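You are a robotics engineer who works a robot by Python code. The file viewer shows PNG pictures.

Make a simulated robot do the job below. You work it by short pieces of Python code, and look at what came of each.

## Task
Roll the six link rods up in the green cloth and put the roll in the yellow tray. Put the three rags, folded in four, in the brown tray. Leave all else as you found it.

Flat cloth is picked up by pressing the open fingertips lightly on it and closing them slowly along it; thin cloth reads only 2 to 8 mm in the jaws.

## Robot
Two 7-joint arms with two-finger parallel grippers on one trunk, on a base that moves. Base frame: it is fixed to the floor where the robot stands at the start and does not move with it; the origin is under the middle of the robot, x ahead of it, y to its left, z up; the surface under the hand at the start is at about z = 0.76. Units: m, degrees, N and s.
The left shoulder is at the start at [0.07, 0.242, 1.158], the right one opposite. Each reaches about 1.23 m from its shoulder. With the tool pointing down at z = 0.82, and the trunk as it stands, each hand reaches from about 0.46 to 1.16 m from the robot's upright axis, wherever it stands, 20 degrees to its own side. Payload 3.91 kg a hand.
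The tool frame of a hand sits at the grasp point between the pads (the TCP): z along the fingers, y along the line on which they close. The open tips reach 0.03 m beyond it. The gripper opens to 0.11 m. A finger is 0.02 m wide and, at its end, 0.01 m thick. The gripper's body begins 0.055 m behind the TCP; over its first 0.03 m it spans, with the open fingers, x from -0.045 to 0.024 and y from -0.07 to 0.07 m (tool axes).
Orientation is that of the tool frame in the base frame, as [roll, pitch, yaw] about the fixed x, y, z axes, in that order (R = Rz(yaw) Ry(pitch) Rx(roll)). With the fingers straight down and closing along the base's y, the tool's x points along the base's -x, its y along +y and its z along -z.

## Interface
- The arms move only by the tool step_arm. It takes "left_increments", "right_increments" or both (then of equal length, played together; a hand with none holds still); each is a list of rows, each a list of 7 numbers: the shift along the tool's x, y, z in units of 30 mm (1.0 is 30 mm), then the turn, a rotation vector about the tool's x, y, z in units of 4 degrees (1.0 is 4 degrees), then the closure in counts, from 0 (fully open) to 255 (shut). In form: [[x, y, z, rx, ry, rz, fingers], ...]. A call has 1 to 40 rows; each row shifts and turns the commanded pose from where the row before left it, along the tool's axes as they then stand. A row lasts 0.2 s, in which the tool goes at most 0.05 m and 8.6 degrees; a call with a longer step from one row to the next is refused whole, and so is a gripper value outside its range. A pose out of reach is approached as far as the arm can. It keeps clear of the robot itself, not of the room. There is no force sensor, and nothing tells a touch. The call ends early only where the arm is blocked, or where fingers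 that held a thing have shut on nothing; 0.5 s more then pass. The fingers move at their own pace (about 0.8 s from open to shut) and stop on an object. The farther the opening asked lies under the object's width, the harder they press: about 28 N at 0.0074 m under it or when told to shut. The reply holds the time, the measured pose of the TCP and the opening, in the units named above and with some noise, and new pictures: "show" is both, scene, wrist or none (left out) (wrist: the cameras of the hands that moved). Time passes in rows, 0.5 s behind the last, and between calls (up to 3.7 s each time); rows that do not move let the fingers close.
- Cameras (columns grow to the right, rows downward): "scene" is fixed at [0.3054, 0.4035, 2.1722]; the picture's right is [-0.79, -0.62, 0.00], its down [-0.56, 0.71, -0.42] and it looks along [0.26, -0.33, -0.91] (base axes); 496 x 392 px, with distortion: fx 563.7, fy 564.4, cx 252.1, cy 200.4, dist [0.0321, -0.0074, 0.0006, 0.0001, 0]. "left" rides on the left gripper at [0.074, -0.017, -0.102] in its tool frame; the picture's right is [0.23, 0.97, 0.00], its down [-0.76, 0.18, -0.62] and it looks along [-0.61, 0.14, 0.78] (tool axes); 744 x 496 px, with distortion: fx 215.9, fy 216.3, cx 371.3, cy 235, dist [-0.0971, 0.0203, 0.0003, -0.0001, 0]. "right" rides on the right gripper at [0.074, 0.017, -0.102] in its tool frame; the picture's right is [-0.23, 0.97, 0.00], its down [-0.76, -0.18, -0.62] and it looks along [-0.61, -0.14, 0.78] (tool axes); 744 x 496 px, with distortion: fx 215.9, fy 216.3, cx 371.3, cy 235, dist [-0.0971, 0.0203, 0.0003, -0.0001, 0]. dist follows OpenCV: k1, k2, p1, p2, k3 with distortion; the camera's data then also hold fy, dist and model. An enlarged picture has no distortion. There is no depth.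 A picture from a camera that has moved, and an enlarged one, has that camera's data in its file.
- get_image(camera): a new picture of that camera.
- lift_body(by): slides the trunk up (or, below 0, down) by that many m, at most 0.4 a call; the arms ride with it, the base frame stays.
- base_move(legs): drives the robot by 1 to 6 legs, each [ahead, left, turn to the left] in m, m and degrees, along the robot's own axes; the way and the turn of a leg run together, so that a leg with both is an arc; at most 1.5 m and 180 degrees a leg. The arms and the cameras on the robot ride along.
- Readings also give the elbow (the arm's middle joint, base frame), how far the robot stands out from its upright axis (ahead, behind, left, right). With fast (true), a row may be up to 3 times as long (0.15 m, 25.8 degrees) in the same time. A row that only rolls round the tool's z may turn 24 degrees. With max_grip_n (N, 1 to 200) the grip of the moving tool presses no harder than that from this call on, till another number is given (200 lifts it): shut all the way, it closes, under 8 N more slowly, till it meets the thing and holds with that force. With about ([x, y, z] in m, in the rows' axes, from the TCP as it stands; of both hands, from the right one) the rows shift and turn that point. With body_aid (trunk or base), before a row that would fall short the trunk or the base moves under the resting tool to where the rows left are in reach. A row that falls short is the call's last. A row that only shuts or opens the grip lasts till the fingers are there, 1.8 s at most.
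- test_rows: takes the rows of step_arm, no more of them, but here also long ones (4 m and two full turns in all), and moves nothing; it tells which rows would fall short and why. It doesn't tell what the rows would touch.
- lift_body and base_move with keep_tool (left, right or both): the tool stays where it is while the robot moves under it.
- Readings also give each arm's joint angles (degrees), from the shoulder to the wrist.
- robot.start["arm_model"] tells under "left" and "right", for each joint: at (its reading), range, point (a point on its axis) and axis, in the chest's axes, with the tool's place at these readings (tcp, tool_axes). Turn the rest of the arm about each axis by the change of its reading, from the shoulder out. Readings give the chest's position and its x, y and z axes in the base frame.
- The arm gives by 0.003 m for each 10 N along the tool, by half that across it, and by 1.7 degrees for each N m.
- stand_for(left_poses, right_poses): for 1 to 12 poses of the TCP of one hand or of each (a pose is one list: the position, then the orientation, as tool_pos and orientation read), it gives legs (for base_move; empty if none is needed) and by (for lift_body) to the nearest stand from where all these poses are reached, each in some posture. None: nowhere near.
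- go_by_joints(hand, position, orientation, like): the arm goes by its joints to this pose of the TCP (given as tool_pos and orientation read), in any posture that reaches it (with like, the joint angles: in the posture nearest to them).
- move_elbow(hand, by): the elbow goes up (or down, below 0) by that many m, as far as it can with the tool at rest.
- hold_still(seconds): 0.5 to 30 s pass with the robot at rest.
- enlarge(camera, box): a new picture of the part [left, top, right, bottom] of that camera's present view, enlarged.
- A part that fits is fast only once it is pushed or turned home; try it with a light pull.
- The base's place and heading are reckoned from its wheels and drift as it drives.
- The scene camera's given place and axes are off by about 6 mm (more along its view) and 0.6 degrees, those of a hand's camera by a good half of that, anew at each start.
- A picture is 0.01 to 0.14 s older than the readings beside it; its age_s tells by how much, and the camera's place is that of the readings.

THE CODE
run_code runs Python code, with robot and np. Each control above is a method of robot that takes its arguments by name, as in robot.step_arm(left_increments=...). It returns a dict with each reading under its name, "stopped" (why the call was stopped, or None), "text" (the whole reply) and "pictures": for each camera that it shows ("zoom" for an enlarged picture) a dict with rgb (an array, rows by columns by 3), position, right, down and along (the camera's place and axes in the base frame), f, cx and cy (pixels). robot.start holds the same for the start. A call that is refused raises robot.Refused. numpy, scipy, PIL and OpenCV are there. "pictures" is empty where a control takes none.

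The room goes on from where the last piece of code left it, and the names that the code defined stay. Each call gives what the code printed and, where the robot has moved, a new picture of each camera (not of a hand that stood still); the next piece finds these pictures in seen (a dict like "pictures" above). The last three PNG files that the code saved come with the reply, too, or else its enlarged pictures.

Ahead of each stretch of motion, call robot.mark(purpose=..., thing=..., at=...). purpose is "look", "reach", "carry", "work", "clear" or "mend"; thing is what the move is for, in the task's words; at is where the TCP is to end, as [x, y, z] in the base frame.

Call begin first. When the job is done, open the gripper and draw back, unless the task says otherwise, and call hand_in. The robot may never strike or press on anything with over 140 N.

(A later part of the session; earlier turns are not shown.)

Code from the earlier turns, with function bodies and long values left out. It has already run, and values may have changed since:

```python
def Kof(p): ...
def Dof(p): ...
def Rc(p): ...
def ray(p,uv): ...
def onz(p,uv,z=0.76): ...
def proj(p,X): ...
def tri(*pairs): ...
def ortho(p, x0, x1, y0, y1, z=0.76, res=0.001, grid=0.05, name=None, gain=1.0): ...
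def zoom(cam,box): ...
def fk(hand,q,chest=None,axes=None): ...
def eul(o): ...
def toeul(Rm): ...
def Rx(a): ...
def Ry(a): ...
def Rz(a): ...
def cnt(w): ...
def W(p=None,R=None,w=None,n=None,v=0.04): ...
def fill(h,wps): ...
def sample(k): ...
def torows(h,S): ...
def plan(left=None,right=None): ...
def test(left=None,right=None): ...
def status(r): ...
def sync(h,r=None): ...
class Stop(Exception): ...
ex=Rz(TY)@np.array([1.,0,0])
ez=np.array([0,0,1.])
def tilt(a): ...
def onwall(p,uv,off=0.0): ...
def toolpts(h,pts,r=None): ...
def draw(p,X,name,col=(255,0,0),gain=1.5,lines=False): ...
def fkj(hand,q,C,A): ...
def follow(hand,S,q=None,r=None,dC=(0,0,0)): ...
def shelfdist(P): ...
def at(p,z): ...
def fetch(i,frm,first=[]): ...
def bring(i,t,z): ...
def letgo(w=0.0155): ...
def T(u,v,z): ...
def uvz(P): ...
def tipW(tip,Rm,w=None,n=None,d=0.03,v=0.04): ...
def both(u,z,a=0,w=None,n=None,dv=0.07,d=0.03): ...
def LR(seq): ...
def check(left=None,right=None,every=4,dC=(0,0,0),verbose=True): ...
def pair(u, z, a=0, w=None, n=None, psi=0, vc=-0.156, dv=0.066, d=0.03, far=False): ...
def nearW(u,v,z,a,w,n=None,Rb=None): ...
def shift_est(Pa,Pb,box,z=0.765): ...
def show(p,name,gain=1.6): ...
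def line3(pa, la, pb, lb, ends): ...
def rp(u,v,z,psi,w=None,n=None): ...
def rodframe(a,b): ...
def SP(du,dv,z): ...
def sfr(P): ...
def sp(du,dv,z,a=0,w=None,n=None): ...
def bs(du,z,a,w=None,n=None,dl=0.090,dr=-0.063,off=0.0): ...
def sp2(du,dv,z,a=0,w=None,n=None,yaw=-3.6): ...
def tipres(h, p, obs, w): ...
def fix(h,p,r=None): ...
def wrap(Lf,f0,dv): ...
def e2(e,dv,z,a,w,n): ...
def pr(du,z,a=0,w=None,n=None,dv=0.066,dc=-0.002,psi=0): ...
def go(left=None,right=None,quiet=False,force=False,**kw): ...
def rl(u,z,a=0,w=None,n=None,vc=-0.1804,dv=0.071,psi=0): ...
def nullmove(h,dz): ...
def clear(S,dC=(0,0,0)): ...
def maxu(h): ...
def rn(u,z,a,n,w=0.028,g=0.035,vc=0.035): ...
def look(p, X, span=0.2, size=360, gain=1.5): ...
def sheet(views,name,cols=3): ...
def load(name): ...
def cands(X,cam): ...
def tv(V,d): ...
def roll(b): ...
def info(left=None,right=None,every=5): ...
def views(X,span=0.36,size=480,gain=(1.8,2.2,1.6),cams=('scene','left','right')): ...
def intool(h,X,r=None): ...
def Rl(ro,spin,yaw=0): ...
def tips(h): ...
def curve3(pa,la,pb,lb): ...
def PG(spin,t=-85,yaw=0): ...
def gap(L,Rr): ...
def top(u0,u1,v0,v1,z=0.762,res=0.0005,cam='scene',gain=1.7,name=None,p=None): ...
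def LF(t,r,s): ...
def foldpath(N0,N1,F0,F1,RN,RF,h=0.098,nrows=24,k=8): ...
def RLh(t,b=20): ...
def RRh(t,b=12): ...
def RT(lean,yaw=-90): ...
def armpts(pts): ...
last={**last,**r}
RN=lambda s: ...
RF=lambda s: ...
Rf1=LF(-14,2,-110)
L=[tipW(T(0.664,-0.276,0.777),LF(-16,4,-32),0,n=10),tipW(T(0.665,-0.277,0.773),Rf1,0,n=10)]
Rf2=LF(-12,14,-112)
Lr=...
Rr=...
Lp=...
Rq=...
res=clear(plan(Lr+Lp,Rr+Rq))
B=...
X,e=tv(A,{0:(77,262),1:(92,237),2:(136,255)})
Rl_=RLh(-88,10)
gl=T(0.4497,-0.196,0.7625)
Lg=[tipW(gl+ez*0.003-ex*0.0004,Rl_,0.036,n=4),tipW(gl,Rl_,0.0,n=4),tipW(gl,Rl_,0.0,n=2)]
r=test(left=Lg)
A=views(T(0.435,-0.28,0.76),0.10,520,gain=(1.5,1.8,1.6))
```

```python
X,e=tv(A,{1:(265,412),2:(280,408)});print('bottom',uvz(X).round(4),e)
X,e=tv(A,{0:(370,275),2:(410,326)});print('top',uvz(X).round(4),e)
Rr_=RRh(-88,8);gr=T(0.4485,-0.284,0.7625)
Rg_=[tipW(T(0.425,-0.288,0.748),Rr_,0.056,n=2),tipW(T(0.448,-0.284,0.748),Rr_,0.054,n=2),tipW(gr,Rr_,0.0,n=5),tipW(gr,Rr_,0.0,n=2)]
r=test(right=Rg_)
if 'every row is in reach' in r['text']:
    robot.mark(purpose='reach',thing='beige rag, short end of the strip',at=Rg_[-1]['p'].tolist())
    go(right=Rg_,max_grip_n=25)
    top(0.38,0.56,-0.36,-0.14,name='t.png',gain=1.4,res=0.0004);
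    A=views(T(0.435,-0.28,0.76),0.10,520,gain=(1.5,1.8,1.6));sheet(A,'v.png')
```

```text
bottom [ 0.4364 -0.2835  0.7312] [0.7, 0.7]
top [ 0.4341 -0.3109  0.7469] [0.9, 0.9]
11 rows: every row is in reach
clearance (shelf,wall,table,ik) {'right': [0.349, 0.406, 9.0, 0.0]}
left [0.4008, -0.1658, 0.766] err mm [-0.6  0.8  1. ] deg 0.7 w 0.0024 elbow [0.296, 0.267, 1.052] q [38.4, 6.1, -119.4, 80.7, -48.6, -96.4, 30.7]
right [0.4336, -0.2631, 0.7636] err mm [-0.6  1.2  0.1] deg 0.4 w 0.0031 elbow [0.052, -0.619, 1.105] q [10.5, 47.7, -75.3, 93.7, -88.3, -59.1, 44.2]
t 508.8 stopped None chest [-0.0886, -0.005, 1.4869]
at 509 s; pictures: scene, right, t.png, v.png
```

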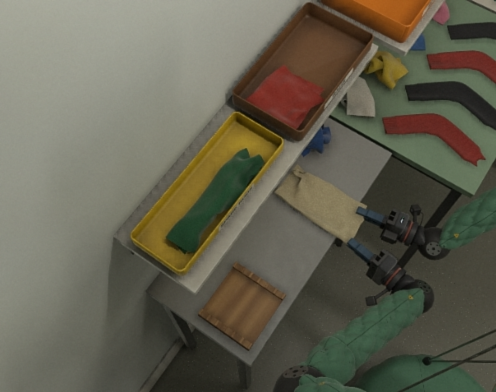

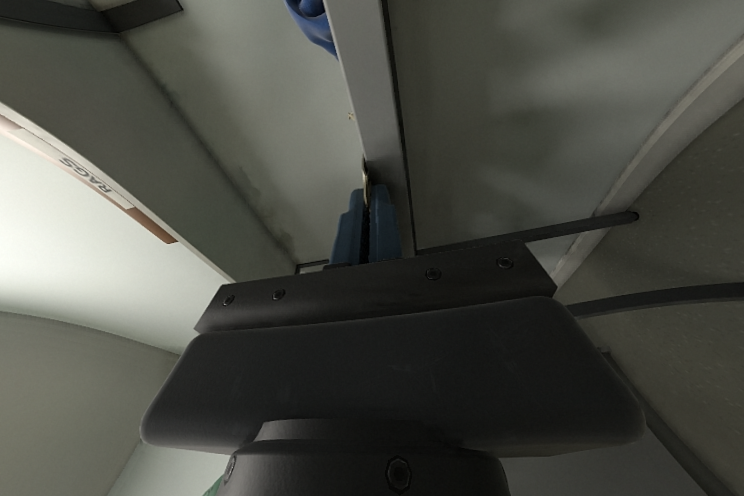

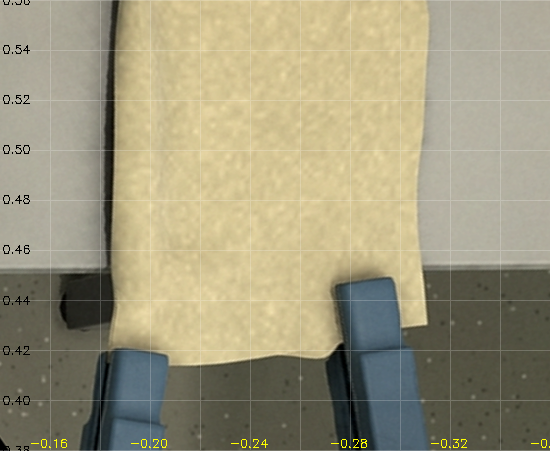

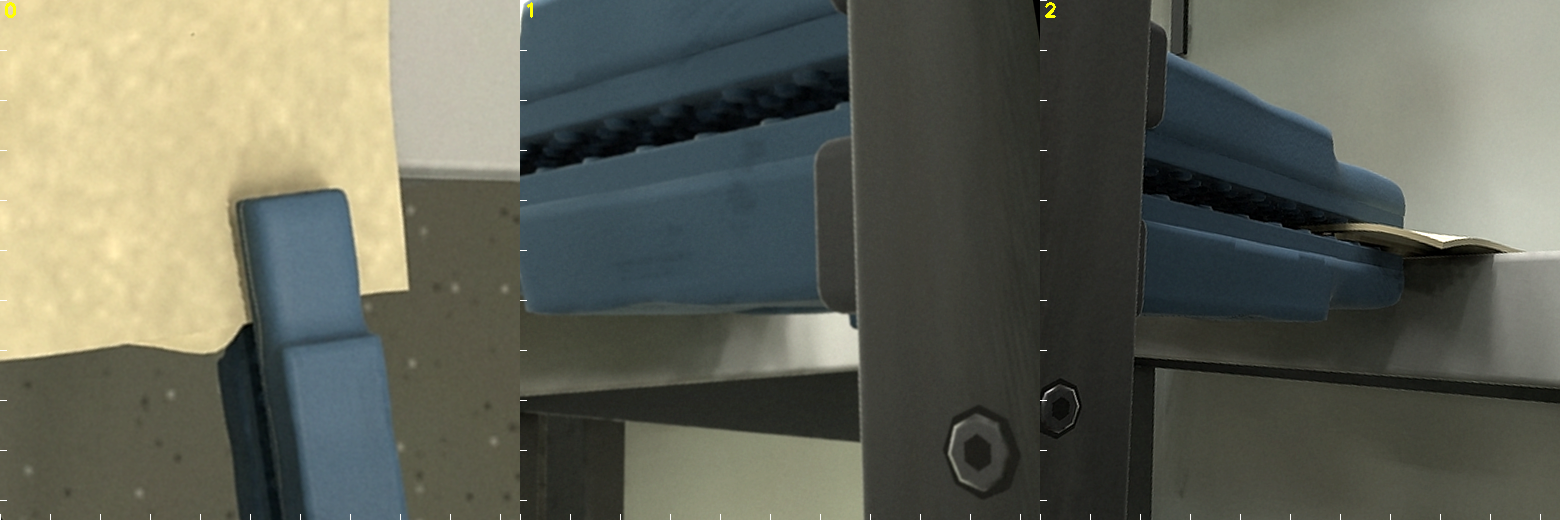

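```python
Lf=[tipW(T(0.408,-0.196,0.795),RLh(-77,14),0,n=3),tipW(T(0.366,-0.199,0.858),RLh(-54,18),0,n=6)]
Rf=[tipW(T(0.433,-0.286,0.784),RRh(-77,9),0,n=3),tipW(T(0.379,-0.289,0.834),RRh(-54,10),0,n=6)]
print(gap(Lf,Rf));r=test(left=Lf,right=Rf)
if 'every row is in reach' in r['text']:
    robot.mark(purpose='work',thing='beige rag, second fold',at=Lf[-1]['p'].tolist())
    go(left=Lf,right=Rf)
    top(0.34,0.62,-0.38,-0.12,name='t.png',gain=1.4);
    A=views(T(0.46,-0.25,0.79),0.26,520,gain=(1.5,1.8,1.6));sheet(A,'v.png')
```

```text
[0.094, 0.094, 0.094, 0.094, 0.094, 0.094, 0.094, 0.094, 0.094]
9 rows: every row is in reach
clearance (shelf,wall,table,ik) {'left': [0.171, 0.357, 9.0, 0.0], 'right': [0.281, 0.405, 9.0, 0.0]}
left [0.3526, -0.1705, 0.8757] err mm [-0.4 -0.2  0.9] deg 0.4 w 0.0024 elbow [0.3331, 0.351, 1.097] q [44.0, 15.4, -111.1, 110.0, -20.5, -84.9, 20.7]
right [0.3699, -0.2729, 0.8512] err mm [-1.1  1.  -0.2] deg 0.3 w 0.0031 elbow [0.048, -0.708, 1.219] q [14.3, 62.8, -77.4, 120.5, -37.6, -46.8, 12.6]
t 511.1 stopped None chest [-0.0891, -0.0047, 1.4872]
at 511 s; pictures: scene, right, left, t.png, v.png
```

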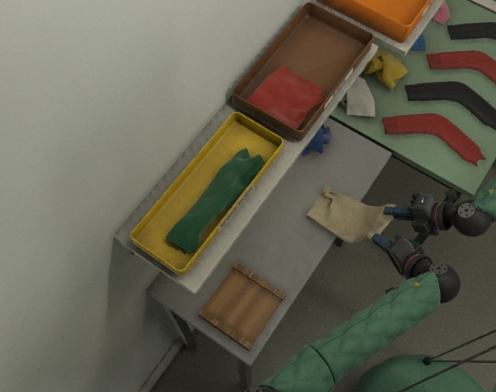

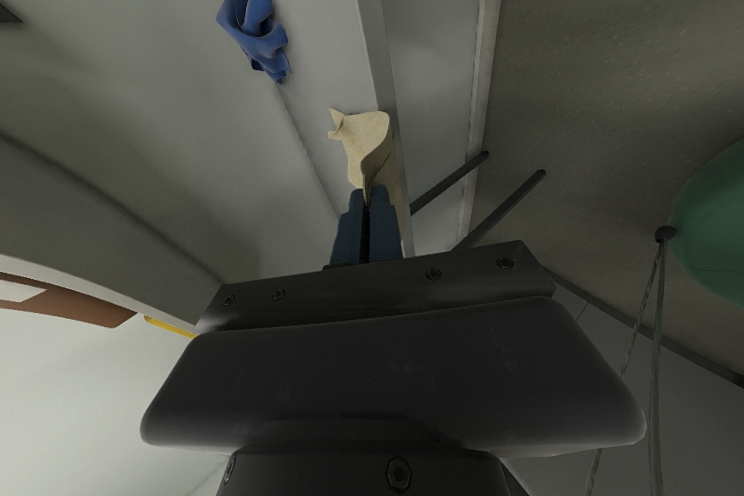

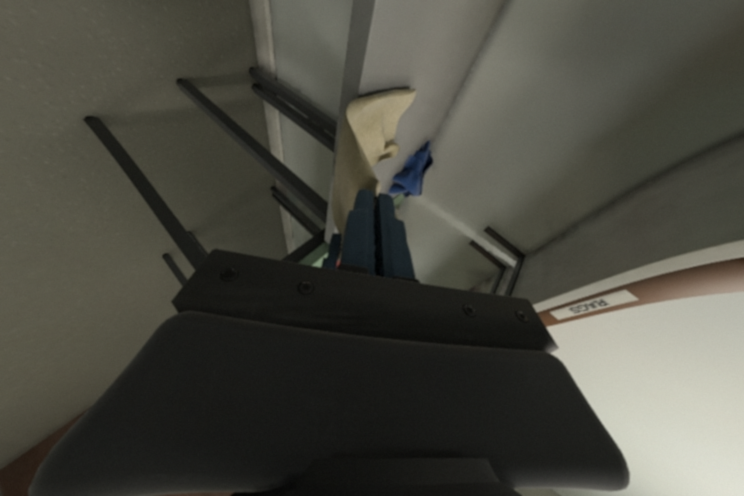

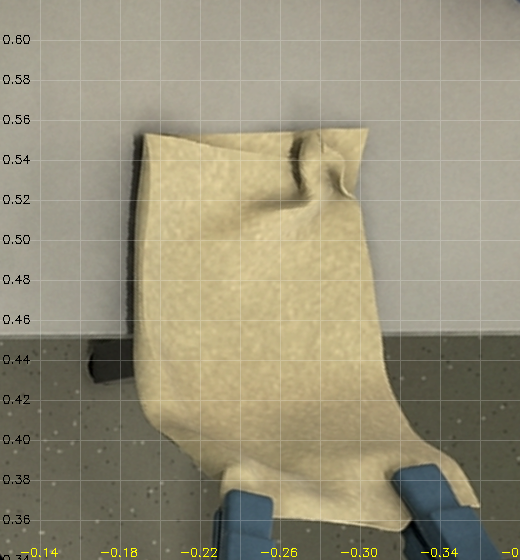

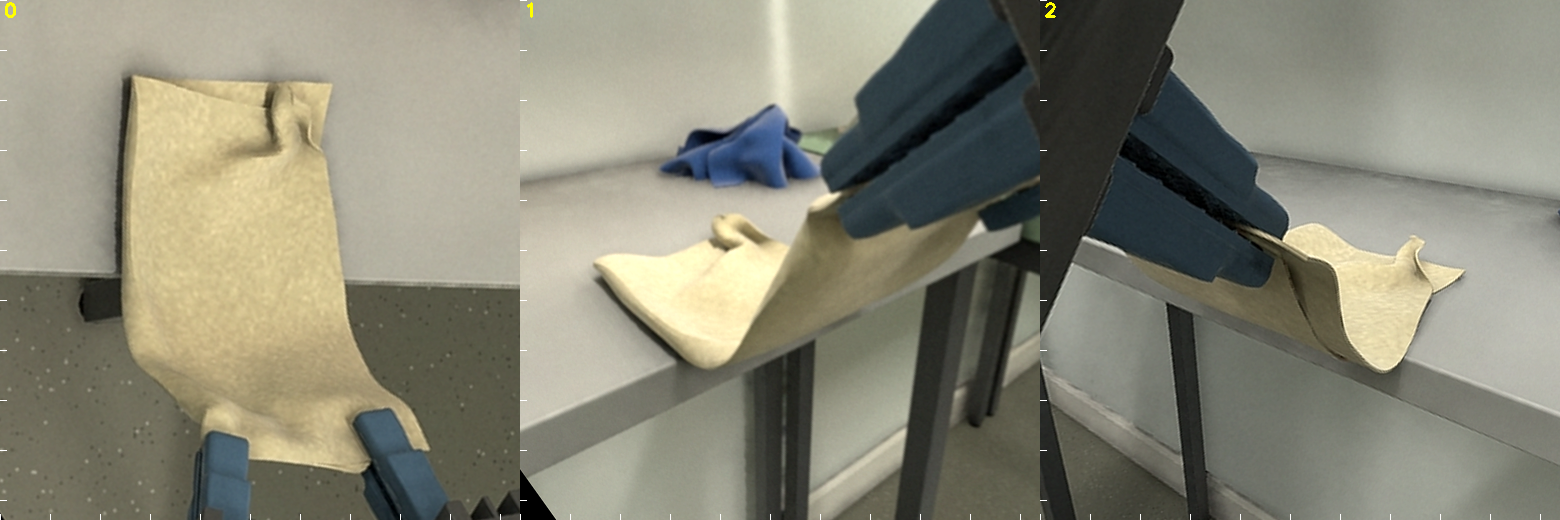

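```python
fl=[(0.363,0.867,-50),(0.40,0.884,-32),(0.447,0.881,-12),(0.49,0.857,2),(0.514,0.815,10)];fr=[(0.375,0.844),(0.403,0.859),(0.441,0.856),(0.474,0.837),(0.496,0.804)]
Lf=[tipW(T(u,-0.198,z),RLh(t,18),0,n=n) for (u,z,t),n in zip(fl,(2,3,3,3,3))]
Rf=[tipW(T(u,-0.288,z),RRh(a[2],12),0,n=n) for (u,z),a,n in zip(fr,fl,(2,3,3,3,3))]
print(gap(Lf,Rf));info(left=Lf,right=Rf,every=6);r=test(left=Lf,right=Rf);res=clear(plan(Lf,Rf))
if 'every row is in reach' in r['text'] and min(v[0] for v in res.values())>0.02:
    robot.mark(purpose='work',thing='beige rag, second fold',at=Lf[-1]['p'].tolist())
    go(left=Lf,right=Rf)
    A=views(T(0.49,-0.245,0.775),0.20,520,gain=(1.5,1.8,1.6));sheet(A,'v.png')
```

```text
[0.094, 0.094, 0.094, 0.094, 0.093, 0.093, 0.093, 0.094, 0.094, 0.094, 0.094, 0.093, 0.093, 0.092]
left rows 14 clear [0.019, 0.166, 0.115, 0.0]
   0 [ 0.341 -0.189  0.88 ] el [0.35 0.33 1.1 ] wr [ 0.2  -0.13  0.99] q [  44.   16. -110.  110.  -18.  -83.   21.] e 0.000
   6 [ 0.422 -0.189  0.909] el [0.4  0.36 1.16] wr [ 0.36 -0.13  1.08] q [ 51.  20. -98. 109.  27. -68.  10.] e 0.000
   12 [ 0.512 -0.189  0.86 ] el [0.42 0.34 1.18] wr [ 0.53 -0.13  1.04] q [ 54.  17. -93.  88.  67. -60. -14.] e 0.000
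   13 [ 0.519 -0.189  0.843] el [0.41 0.33 1.17] wr [ 0.55 -0.13  1.02] q [ 53.  16. -92.  85.  70. -60. -17.] e 0.000
right rows 14 clear [0.053, 0.184, 0.109, 0.0]
   0 [ 0.353 -0.294  0.857] el [ 0.01 -0.72  1.22] wr [ 0.21 -0.33  0.97] q [ 16.  63. -78. 121. -33. -45.  10.] e 0.000
   6 [ 0.419 -0.294  0.885] el [ 0.12 -0.72  1.27] wr [ 0.36 -0.33  1.06] q [ 41.  62. -87. 119.  35. -49. -23.] e 0.000
   12 [ 0.494 -0.294  0.846] el [ 0.22 -0.66  1.25] wr [ 0.52 -0.33  1.03] q [ 51.  52. -90. 100.  74. -61. -44.] e 0.000
   13 [ 0.501 -0.294  0.833] el [ 0.23 -0.65  1.25] wr [ 0.53 -0.33  1.02] q [ 51.  50. -90.  96.  77. -63. -46.] e 0.000
14 rows: every row is in reach
at 511 s; pictures: scene
```

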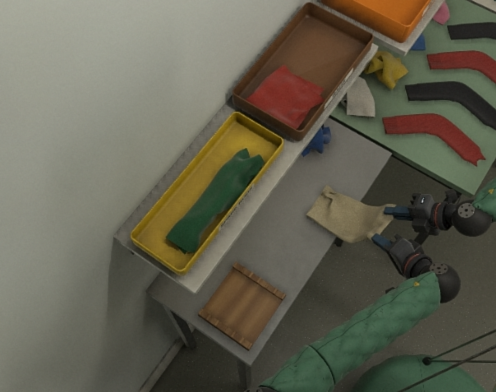

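```python
fl=[(0.363,0.867,-50),(0.40,0.884,-35),(0.447,0.881,-19),(0.49,0.857,-7),(0.514,0.815,3)]
Lf=[tipW(T(u,-0.198,z),RLh(t,20),0,n=n) for (u,z,t),n in zip(fl,(2,3,3,3,3))]
Rf=[tipW(T(u,-0.288,z),RRh(a[2]+3,12),0,n=n) for (u,z),a,n in zip(fr,fl,(2,3,3,3,3))]
r=test(left=Lf,right=Rf);res=clear(plan(Lf,Rf));print(res)
if 'every row is in reach' in r['text'] and min(v[0] for v in res.values())>0.02:
    robot.mark(purpose='work',thing='beige rag, second fold',at=Lf[-1]['p'].tolist())
    go(left=Lf,right=Rf)
    A=views(T(0.49,-0.245,0.775),0.20,520,gain=(1.5,1.8,1.6));sheet(A,'v.png')
```

```text
14 rows: every row is in reach
{'left': (np.float64(0.02299970777929882), np.float64(0.18391347797820135), np.float64(0.12290365746460741), np.float64(0.0002384387880829519), np.float64(0.1716187960662221)), 'right': (np.float64(0.061904917609341144), np.float64(0.19406885646202865), np.float64(0.11440754457524882), np.float64(0.00014866997343565991), np.float64(0.2740067784969469))}
clearance (shelf,wall,table,ik) {'left': [0.023, 0.184, 0.123, 0.0], 'right': [0.062, 0.194, 0.114, 0.0]}
left [0.526, -0.1591, 0.8437] err mm [ 0.8 -0.4  0.5] deg 0.5 w 0.0024 elbow [0.399, 0.372, 1.177] q [54.3, 17.9, -95.5, 90.0, 61.5, -55.4, -10.2]
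right [0.5149, -0.2649, 0.8329] err mm [ 0.2  1.  -0.3] deg 0.1 w 0.0029 elbow [0.247, -0.647, 1.254] q [49.8, 52.1, -89.4, 100.3, 71.4, -59.6, -43.6]
t 514.4 stopped None chest [-0.0824, -0.0043, 1.4865]
at 514 s; pictures: scene, right, left, v.png
```

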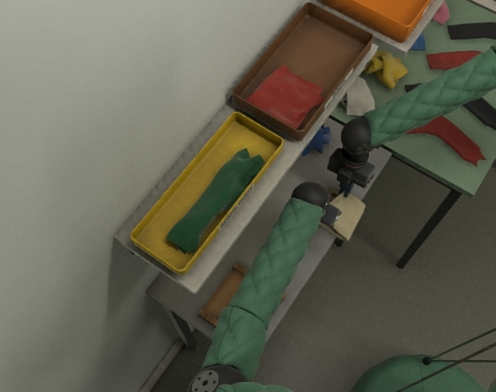

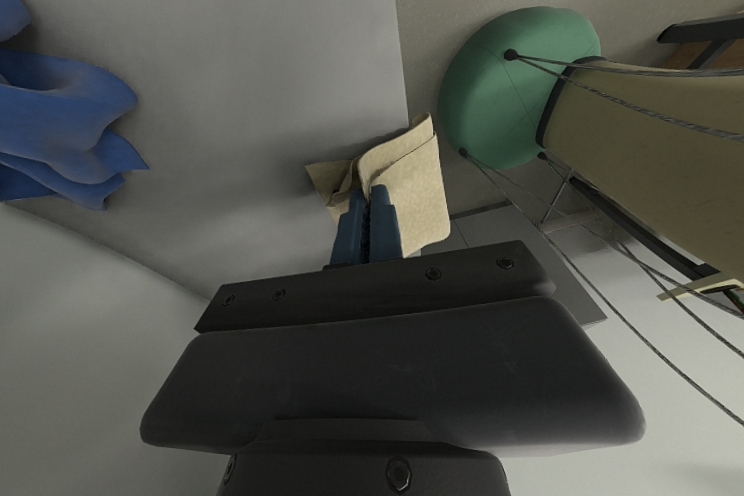

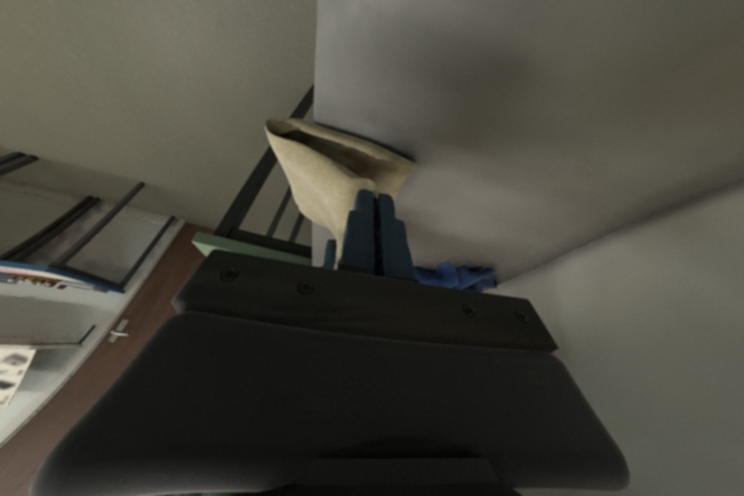

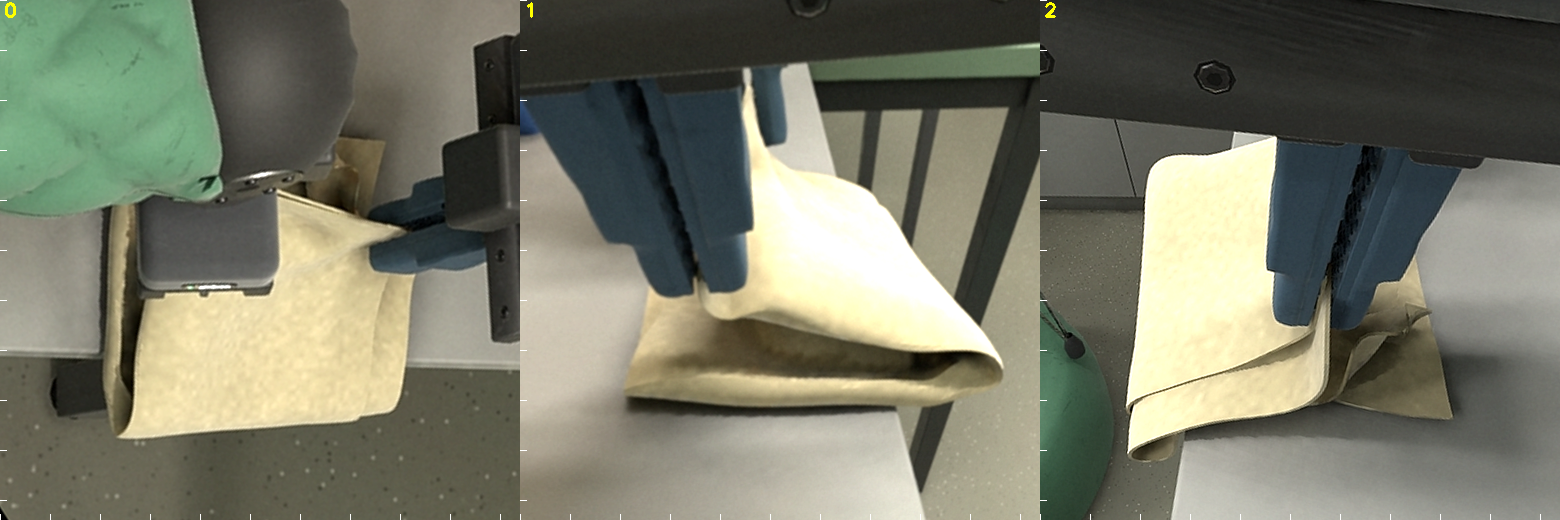

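```python
print([uvz(np.ravel(onz(A[1],(104,390),z))).round(4) for z in (0.764,0.768)],uvz(np.ravel(onz(A[2],(411,418),0.762))).round(4),uvz(np.ravel(onz(A[0],(385,141),0.762))).round(4))
X,e=tv(A,{0:(385,141),2:(411,418)});print(uvz(X).round(4),e)
print(uvz(tips('left')).round(4),uvz(tips('right')).round(4))
for uv in [(118,436),(358,420),(397,410),(110,300)]: print(uvz(np.ravel(onz(A[0],uv,0.765))).round(4))
```

```text
[array([ 0.5447, -0.1968,  0.764 ]), array([ 0.5436, -0.1937,  0.768 ])] [ 0.5388 -0.304   0.762 ] [ 0.5411 -0.305   0.762 ]
[ 0.5399 -0.3044  0.7627] [1.2, 1.2]
[ 0.5147 -0.1986  0.8156] [ 0.4962 -0.287   0.8037]
[ 0.4214 -0.1904  0.765 ]
[ 0.4302 -0.2915  0.765 ]
[ 0.4346 -0.3084  0.765 ]
[ 0.4731 -0.1869  0.765 ]
at 514 s; pictures: none, as the robot has not moved
```

```python
Xb=T(0.70,-0.385,0.785)
cl=cands(Xb,'left');cr=cands(Xb,'right');print([c for c in cl if int(c[0][:3])>490]);print([c for c in cr if int(c[0][:3])>440])
```

```text
[('496_left', [0.69, -0.2, 0.84]), ('500_left', [0.69, -0.2, 0.84]), ('503_left', [0.69, -0.2, 0.84]), ('508_left', [0.69, -0.2, 0.84]), ('514_left', [0.37, -0.04, 1.3]), ('518_left', [0.37, -0.04, 1.3]), ('519_left', [0.37, -0.04, 1.3]), ('524_left', [0.37, -0.04, 1.3]), ('528_left', [0.37, -0.04, 1.3]), ('532_left', [0.37, -0.04, 1.3]), ('536_left', [0.37, -0.04, 1.3]), ('540_left', [0.37, -0.04, 1.3]), ('545_left', [0.42, 0.07, 0.98]), ('549_left', [0.42, 0.07, 0.98]), ('554_left', [0.68, 0.07, 0.83]), ('558_left', [0.68, 0.07, 0.83]), ('563_left', [0.68, 0.07, 0.83]), ('568_left', [0.68, 0.07, 0.83]), ('575_left', [0.69, 0.07, 0.83]), ('579_left', [0.69, 0.07, 0.83]), ('582_left', [0.69, 0.07, 0.83]), ('590_left', [0.69, 0.07, 0.83]), ('594_left', [0.69, 0.07, 0.83]), ('600_left', [0.67, -0.26, 0.92]), ('606_left',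 [0.67, -0.26, 0.92]), ('610_left', [0.67, -0.26, 0.92]), ('611_left', [0.67, -0.26, 0.92]), ('614_left', [0.67, -0.26, 0.92]), ('621_left', [0.3, -0.09, 0.75]), ('625_left', [0.3, -0.09, 0.75]), ('628_left', [0.3, -0.09, 0.75]), ('633_left', [0.3, -0.09, 0.75]), ('637_left', [0.34, -0.1, 0.75]), ('643_left', [0.34, -0.1, 0.75]), ('647_left', [0.34, -0.1, 0.75]), ('654_left', [0.28, -0.09, 0.9]), ('658_left', [0.28, -0.09, 0.9]), ('732_left', [0.59, 0.26, 0.83]), ('734_left', [0.59, 0.26, 0.83]), ('740_left', [0.37, -0.01, 1.29]), ('744_left', [0.37, -0.01, 1.29]), ('745_left', [0.37, -0.01, 1.29]), ('794_left', [0.38, 0.08, 1.0]), ('798_left', [0.38, 0.08, 1.0]), ('805_left', [0.61, 0.06, 0.86]), ('809_left', [0.61, 0.06, 0.86]), ('813_left', [0.61, 0.06, 0.86]), ('817_left', [0.61, 0.06, 0.86]), ('820_left', [0.61, 0.06, 0.86]), ('826_left', [0.61, 0.06, 0.86]), ('832_left', [0.61, 0.06, 0.86]), ('836_left', [0.61, 0.06, 0.86]), ('837_left', [0.61, 0.06, 0.86]), ('843_left', [0.66, -0.23, 0.92]), ('846_left', [0.66, -0.23, 0.92]), ('852_left', [0.66, -0.23, 0.92]), ('856_left', [0.66, -0.23, 0.92]), ('859_left', [0.57, -0.32, 0.88]), ('862_left', [0.57, -0.32, 0.88]), ('866_left', [0.57, -0.32, 0.88]), ('874_left', [0.3, -0.09, 0.75]), ('880_left', [0.3, -0.09, 0.75]), ('884_left', [0.3, -0.09, 0.75]), ('892_left', [0.3, -0.1, 0.75]), ('896_left', [0.3, -0.1, 0.75]), ('903_left', [0.3, -0.1, 0.75]), ('907_left', [0.3, -0.1, 0.75]), ('914_left', [0.27, -0.09, 0.91]), ('918_left', [0.27, -0.09, 0.91]), ('920_left', [0.27, -0.09, 0.91]), ('925_left', [0.5, -0.08, 0.92]), ('929_left', [0.5, -0.08, 0.92])]
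[('442_right', [0.37, -0.2, 1.12]), ('444_right', [0.37, -0.2, 1.12]), ('449_right', [0.37, -0.2, 1.12]), ('455_right', [0.37, -0.2, 1.12]), ('492_right', [0.25, -0.3, 0.8]), ('498_right', [0.25, -0.3, 0.8]), ('500_right', [0.25, -0.3, 0.8]), ('505_right', [0.25, -0.3, 0.8]), ('508_right', [0.25, -0.3, 0.8]), ('556_right', [0.63, -0.4, 0.86]), ('558_right', [0.63, -0.4, 0.86]), ('565_right', [0.63, -0.4, 0.86]), ('568_right', [0.63, -0.4, 0.86]), ('577_right', [0.27, -0.0, 0.78]), ('579_right', [0.27, -0.0, 0.78]), ('584_right', [0.27, -0.0, 0.78]), ('592_right', [0.32, -0.0, 0.79]), ('594_right', [0.32, -0.0, 0.79]), ('602_right', [0.32, -0.37, 0.82]), ('608_right', [0.32, -0.37, 0.82]), ('610_right', [0.32, -0.37, 0.82]), ('614_right', [0.32, -0.37, 0.82]), ('623_right', [0.29, -0.41, 0.75]), ('625_right', [0.29, -0.41, 0.75]), ('630_right', [0.29, -0.41, 0.75]), ('633_right', [0.29, -0.41, 0.75]), ('639_right', [0.33, -0.39, 0.75]), ('645_right', [0.33, -0.39, 0.75]), ('647_right', [0.33, -0.39, 0.75]), ('656_right', [0.27, -0.38, 0.91]), ('658_right', [0.27, -0.38, 0.91]), ('679_right', [0.27, -0.32, 0.75]), ('681_right', [0.27, -0.32, 0.75]), ('684_right', [0.32, -0.32, 0.75]), ('691_right', [0.37, -0.41, 1.12]), ('693_right', [0.38, -0.41, 1.12]), ('700_right', [0.6, -0.34, 1.4]), ('702_right', [0.6, -0.34, 1.4]), ('706_right', [0.6, -0.17, 1.3]), ('708_right', [0.6, -0.17, 1.3]), ('718_right', [0.39, -0.39, 1.3]), ('722_right', [0.39, -0.39, 1.3]), ('807_right', [0.61, -0.4, 0.85]), ('809_right', [0.61, -0.4, 0.85]), ('813_right', [0.62, -0.41, 0.86]), ('817_right', [0.62, -0.41, 0.85]), ('820_right', [0.62, -0.41, 0.86]), ('828_right', [0.27, 0.01, 0.78]), ('834_right', [0.27, 0.01, 0.78]), ('836_right', [0.27, 0.01, 0.78]), ('848_right', [0.34, -0.36, 0.83]), ('854_right',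 [0.34, -0.36, 0.83]), ('856_right', [0.34, -0.36, 0.83]), ('864_right', [0.34, -0.36, 0.83]), ('866_right', [0.34, -0.36, 0.83]), ('876_right', [0.28, -0.39, 0.75]), ('882_right', [0.28, -0.39, 0.75]), ('884_right', [0.28, -0.39, 0.75]), ('894_right', [0.28, -0.39, 0.75]), ('896_right', [0.28, -0.39, 0.75]), ('905_right', [0.33, -0.37, 0.75]), ('907_right', [0.33, -0.37, 0.75]), ('916_right', [0.27, -0.38, 0.89]), ('918_right', [0.27, -0.38, 0.89]), ('920_right', [0.27, -0.38, 0.89])]
at 514 s; pictures: none, as the robot has not moved
```

```python
Vb=[look(load(n),Xb,0.18,520,g) for n,g in (('610_left',3.0),('846_left',3.0),('862_left',3.0),('500_left',3.0),('693_right',2.2),('929_left',3.0))]
import glob
nm=sorted(glob.glob('pics/*_right.json'))[-1];print(nm)
Vb[5]=views(Xb,0.18,520,gain=(2.0,2.0,2.6),cams=('right',))[0]
sheet(Vb,'v.png')
```

```text
pics/929_right.json
at 514 s; pictures: v.png
```

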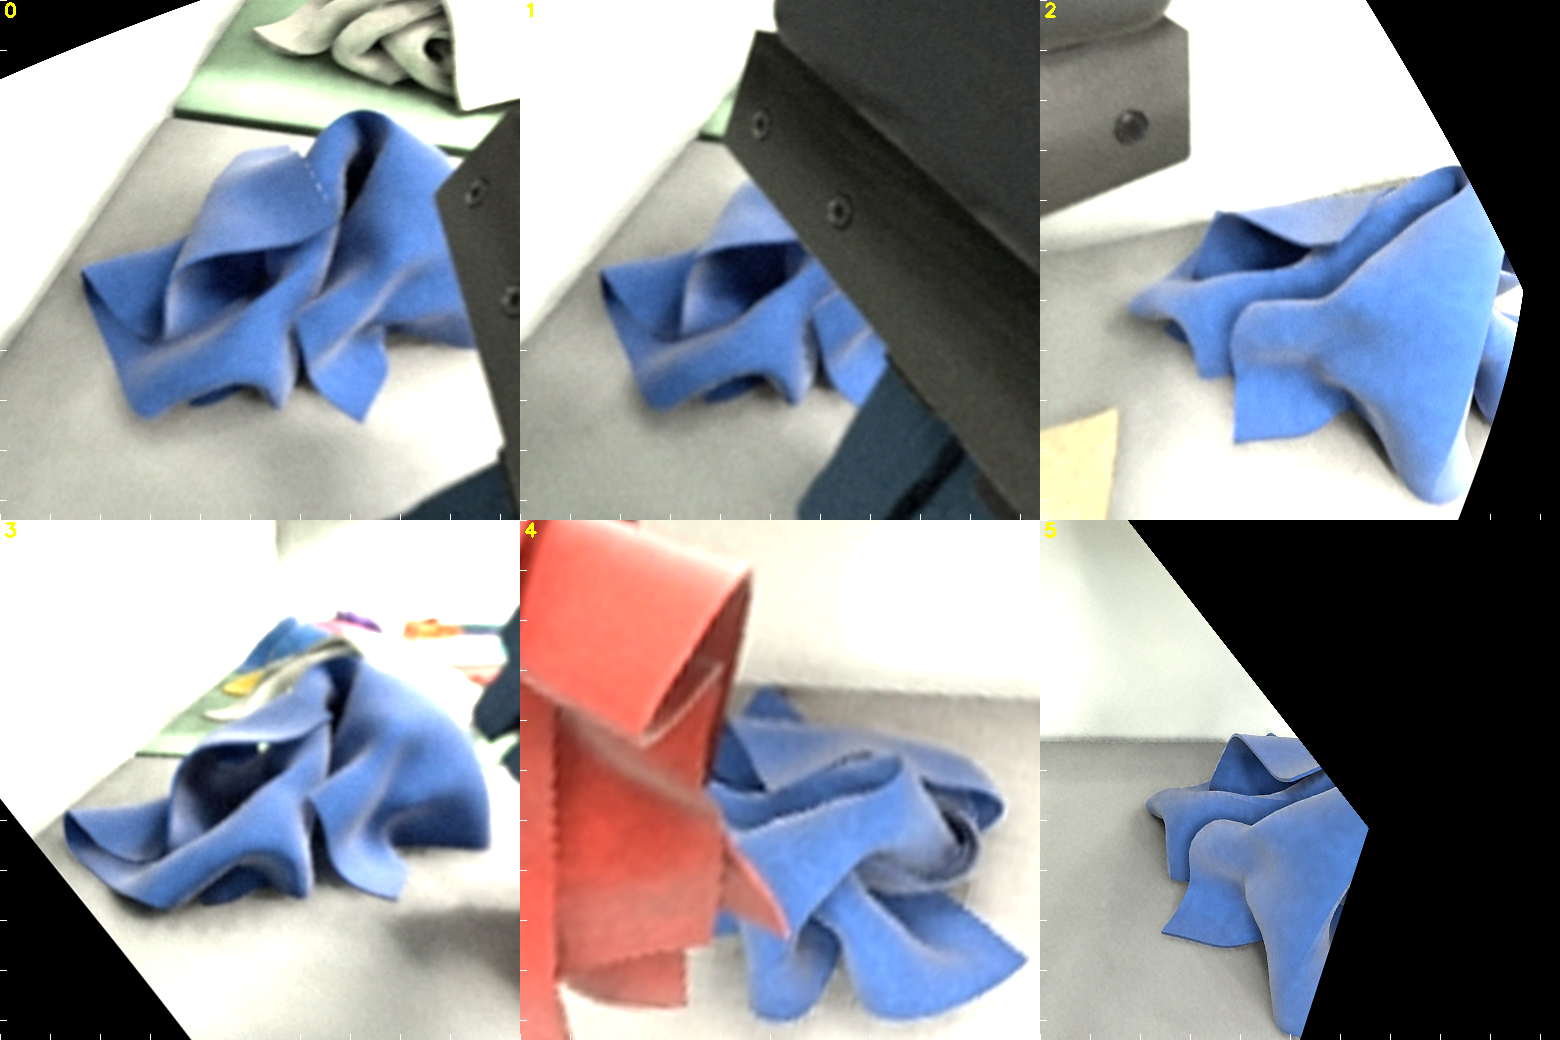

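```python
Xb=T(0.70,-0.39,0.80)
Vb=[look(load(n),Xb,0.10,520,g) for n,g in (('610_left',3.0),('862_left',3.0),('500_left',3.0),('568_left',3.0),('568_right',2.6),('817_right',2.6))]
for n in ('606_left','611_left','614_left','563_left','558_left','565_right','558_right','859_left','866_left','503_left','508_left'): p=load(n);print(n,p['rgb'].shape,round(p['f']))
sheet(Vb,'v.png')
```

```text
606_left (496, 744, 3) 216
611_left (496, 744, 3) 216
614_left (496, 744, 3) 216
563_left (496, 744, 3) 216
558_left (496, 744, 3) 216
565_right (496, 744, 3) 216
558_right (496, 744, 3) 216
859_left (496, 744, 3) 216
866_left (496, 744, 3) 216
503_left (496, 744, 3) 216
508_left (496, 744, 3) 216
at 514 s; pictures: v.png
```

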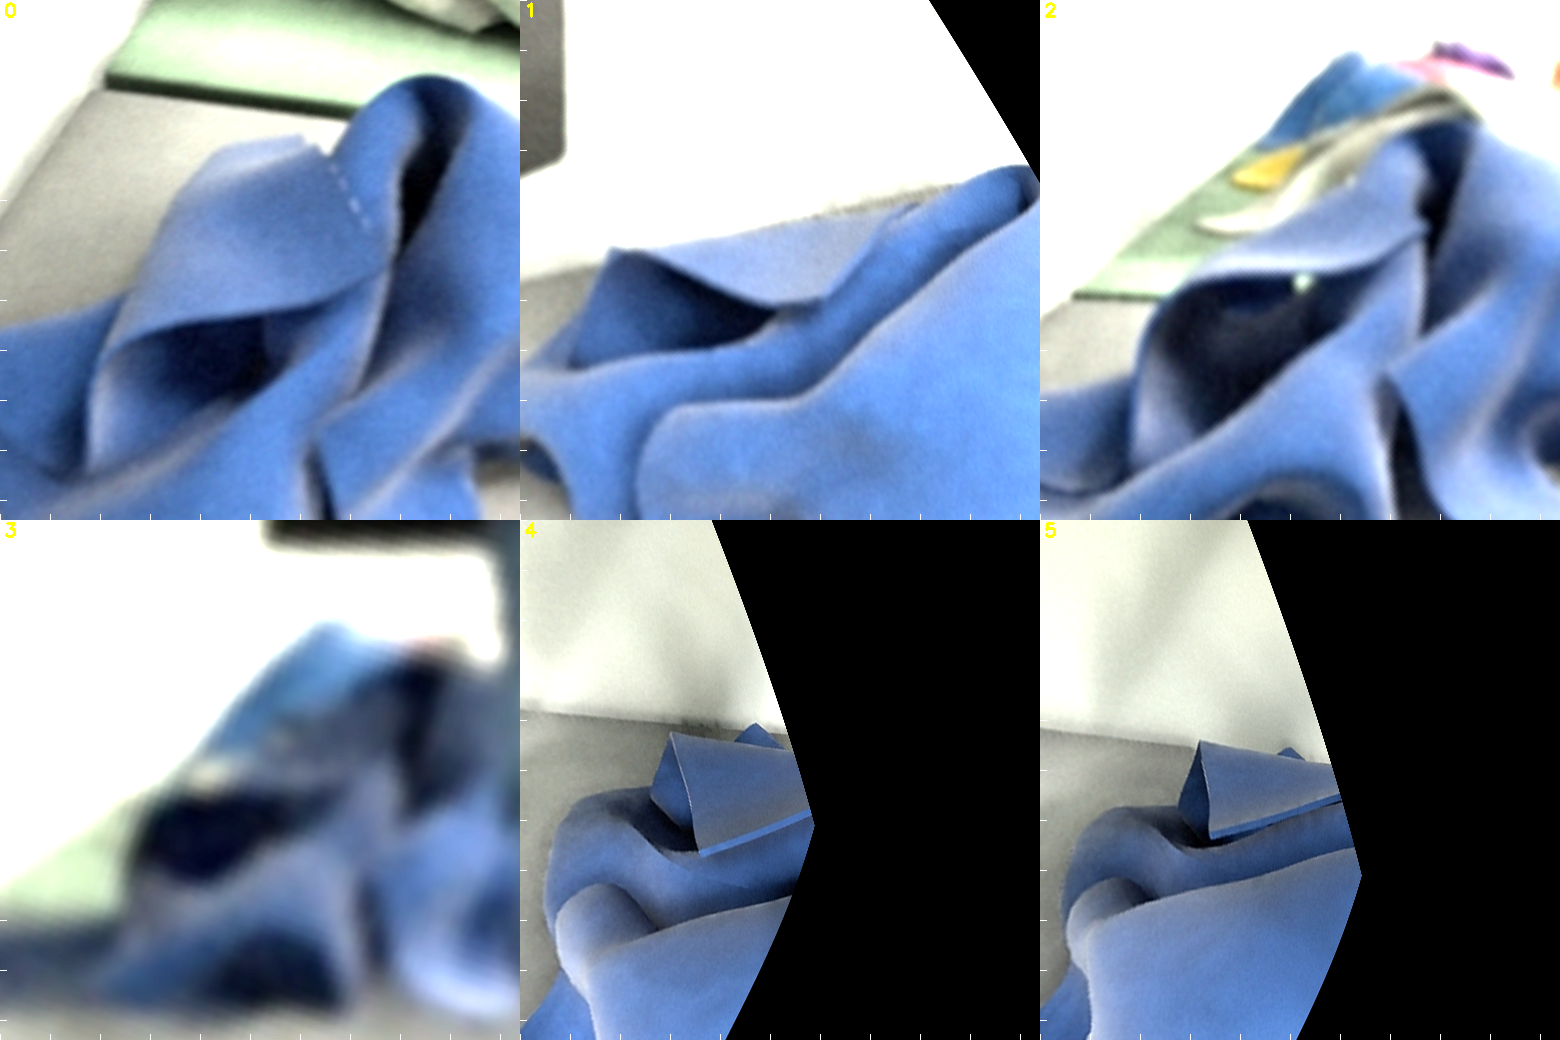

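```python
Cb,e=tv(Vb,{0:(386,266),1:(305,298),2:(385,229),4:(179,334),5:(171,317)});print('corner',uvz(Cb).round(4),e)
X,e=tv(Vb,{1:(92,250),4:(151,213),5:(158,222)});print('arch',uvz(X).round(4),e)
print('left edge')
for X,e in curve3(Vb[1],[(290,303),(250,305),(210,293),(170,271),(130,252)],Vb[0],[(386,266),(340,292),(290,308),(220,316),(160,328),(115,348)]): print(uvz(X).round(4),e)
print('robot-side edge')
for X,e in curve3(Vb[4],[(210,322),(250,305),(288,291)],Vb[0],[(386,266),(368,222),(345,185),(320,148)]): print(uvz(X).round(4),e)
print('ridge')
for X,e in curve3(Vb[2],[(383,250),(380,300),(378,340),(355,375)],Vb[1],[(320,310),(260,345),(230,365),(190,385),(140,410)]): print(uvz(X).round(4),e)
```

```text
corner [ 0.6746 -0.3839  0.807 ] [1.8, 1.2, 2.1, 1.9, 2.3]
arch [ 0.7159 -0.3623  0.7985] [2.7, 0.9, 1.8]
left edge
[ 0.68   -0.3855  0.803 ] 0.0
[ 0.6893 -0.3825  0.7981] 0.0
[ 0.7046 -0.3813  0.7924] 0.0
[ 0.7057 -0.3737  0.799 ] 0.0
[ 0.7096 -0.3673  0.8028] 0.0
robot-side edge
[ 0.676  -0.3865  0.8069] 0.0
[ 0.6789 -0.392   0.8084] 0.0
[ 0.682  -0.3973  0.8093] 0.0
ridge
[ 0.6766 -0.3894  0.8024] 0.0
[ 0.6777 -0.3746  0.7965] 0.0
[ 0.6785 -0.3625  0.7928] 0.0
[ 0.6824 -0.3581  0.7882] 0.0001
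at 514 s; pictures: none, as the robot has not moved
```

```python
Ld=[tipW(T(0.522,-0.199,0.778),RLh(10,20),0,n=3),tipW(T(0.524,-0.199,0.779),RLh(10,20),0.02,n=2),tipW(T(0.522,-0.185,0.82),RLh(2,22),0.024,n=3)]
Rd=[tipW(T(0.507,-0.288,0.777),RRh(14,12),0,n=3),tipW(T(0.510,-0.288,0.779),RRh(14,12),0.022,n=2),tipW(T(0.513,-0.296,0.825),RRh(8,12),0.026,n=3)]
Lw=[tipW(T(0.555,-0.165,0.84),Rz(5)@LF(-4,-32,-25),0.022,n=5),tipW(T(0.60,-0.16,0.84),Rl(45,-52,10),0.02,n=5),tipW(T(0.625,-0.17,0.84),Rl(55,-75,16),0.018,n=4)]
Rw=[tipW(T(0.45,-0.275,0.84),RRh(-28,8),0.04,n=5),tipW(T(0.39,-0.255,0.805),RRh(-62,4),0.05,n=5),tipW(T(0.395,-0.247,0.762),RRh(-86,0),0.06,n=4)]
info(left=Ld+Lw,right=Rd+Rw,every=8);r=test(left=Ld+Lw,right=Rd+Rw);res=clear(plan(Ld+Lw,Rd+Rw))
if 'every row is in reach' in r['text'] and min(v[0] for v in res.values())>0.02:
    robot.mark(purpose='work',thing='beige rag, second fold',at=Rd[0]['p'].tolist())
    go(left=Ld,right=Rd,quiet=True)
    robot.mark(purpose='reach',thing='beige rag, folded in four',at=Rw[-1]['p'].tolist())
    go(left=Lw,right=Rw)
    a=top(0.38,0.60,-0.36,-0.12,gain=1.4,name='t.png')
    A=views(T(0.48,-0.25,0.765),0.19,520,gain=(1.5,1.8,1.6));sheet(A,'v.png')
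```

```text
left rows 22 clear [0.022, 0.112, 0.068, 0.0]
   0 [ 0.521 -0.188  0.824] el [0.42 0.33 1.17] wr [ 0.54 -0.12  1.  ] q [ 53.  17. -95.  86.  65. -54. -14.] e 0.000
   8 [ 0.525 -0.168  0.853] el [0.41 0.37 1.18] wr [ 0.53 -0.09  1.03] q [ 53.  21. -94.  92.  60. -51.  -7.] e 0.000
   16 [ 0.588 -0.139  0.862] el [0.35 0.42 1.12] wr [ 0.57 -0.01  1.  ] q [ 42.  26. -78.  89.  63. -39.  23.] e 0.000
   21 [ 0.618 -0.146  0.857] el [0.3  0.41 1.07] wr [0.58 0.   0.97] q [ 34.  24. -67.  85.  67. -29.  42.] e 0.000
right rows 22 clear [0.033, 0.16, 0.076, 0.0]
   0 [ 0.506 -0.294  0.819] el [ 0.23 -0.65  1.24] wr [ 0.53 -0.33  1.  ] q [ 50.  50. -90.  96.  75. -61. -46.] e 0.000
   8 [ 0.511 -0.301  0.858] el [ 0.21 -0.67  1.26] wr [ 0.51 -0.34  1.04] q [ 51.  53. -89. 102.  67. -58. -42.] e 0.000
   16 [ 0.369 -0.261  0.831] el [ 0.05 -0.69  1.18] wr [ 0.21 -0.28  0.94] q [ 19.  57. -83. 118. -36. -56.  12.] e 0.000
   21 [ 0.365 -0.247  0.764] el [ 0.03 -0.61  1.09] wr [ 0.18 -0.25  0.78] q [ 11.  46. -83.  98. -78. -71.  35.] e 0.000
22 rows: every row is in reach
clearance (shelf,wall,table,ik) {'left': [0.031, 0.112, 0.068, 0.0], 'right': [0.077, 0.204, 0.148, 0.0]}
left [0.6242, -0.1103, 0.8576] err mm [-1.2  1.3  0.4] deg 0.5 w 0.0189 elbow [0.268, 0.427, 1.072] q [33.6, 23.6, -66.9, 85.9, 65.5, -30.4, 44.0]
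right [0.3778, -0.2254, 0.7642] err mm [-0.5  0.8  0.1] deg 0.4 w 0.0602 elbow [0.053, -0.604, 1.092] q [11.0, 45.7, -82.3, 98.1, -78.9, -70.8, 34.9]
t 520.9 stopped None chest [-0.0876, -0.0024, 1.4869]
at 521 s; pictures: scene, right, left, t.png, v.png
```

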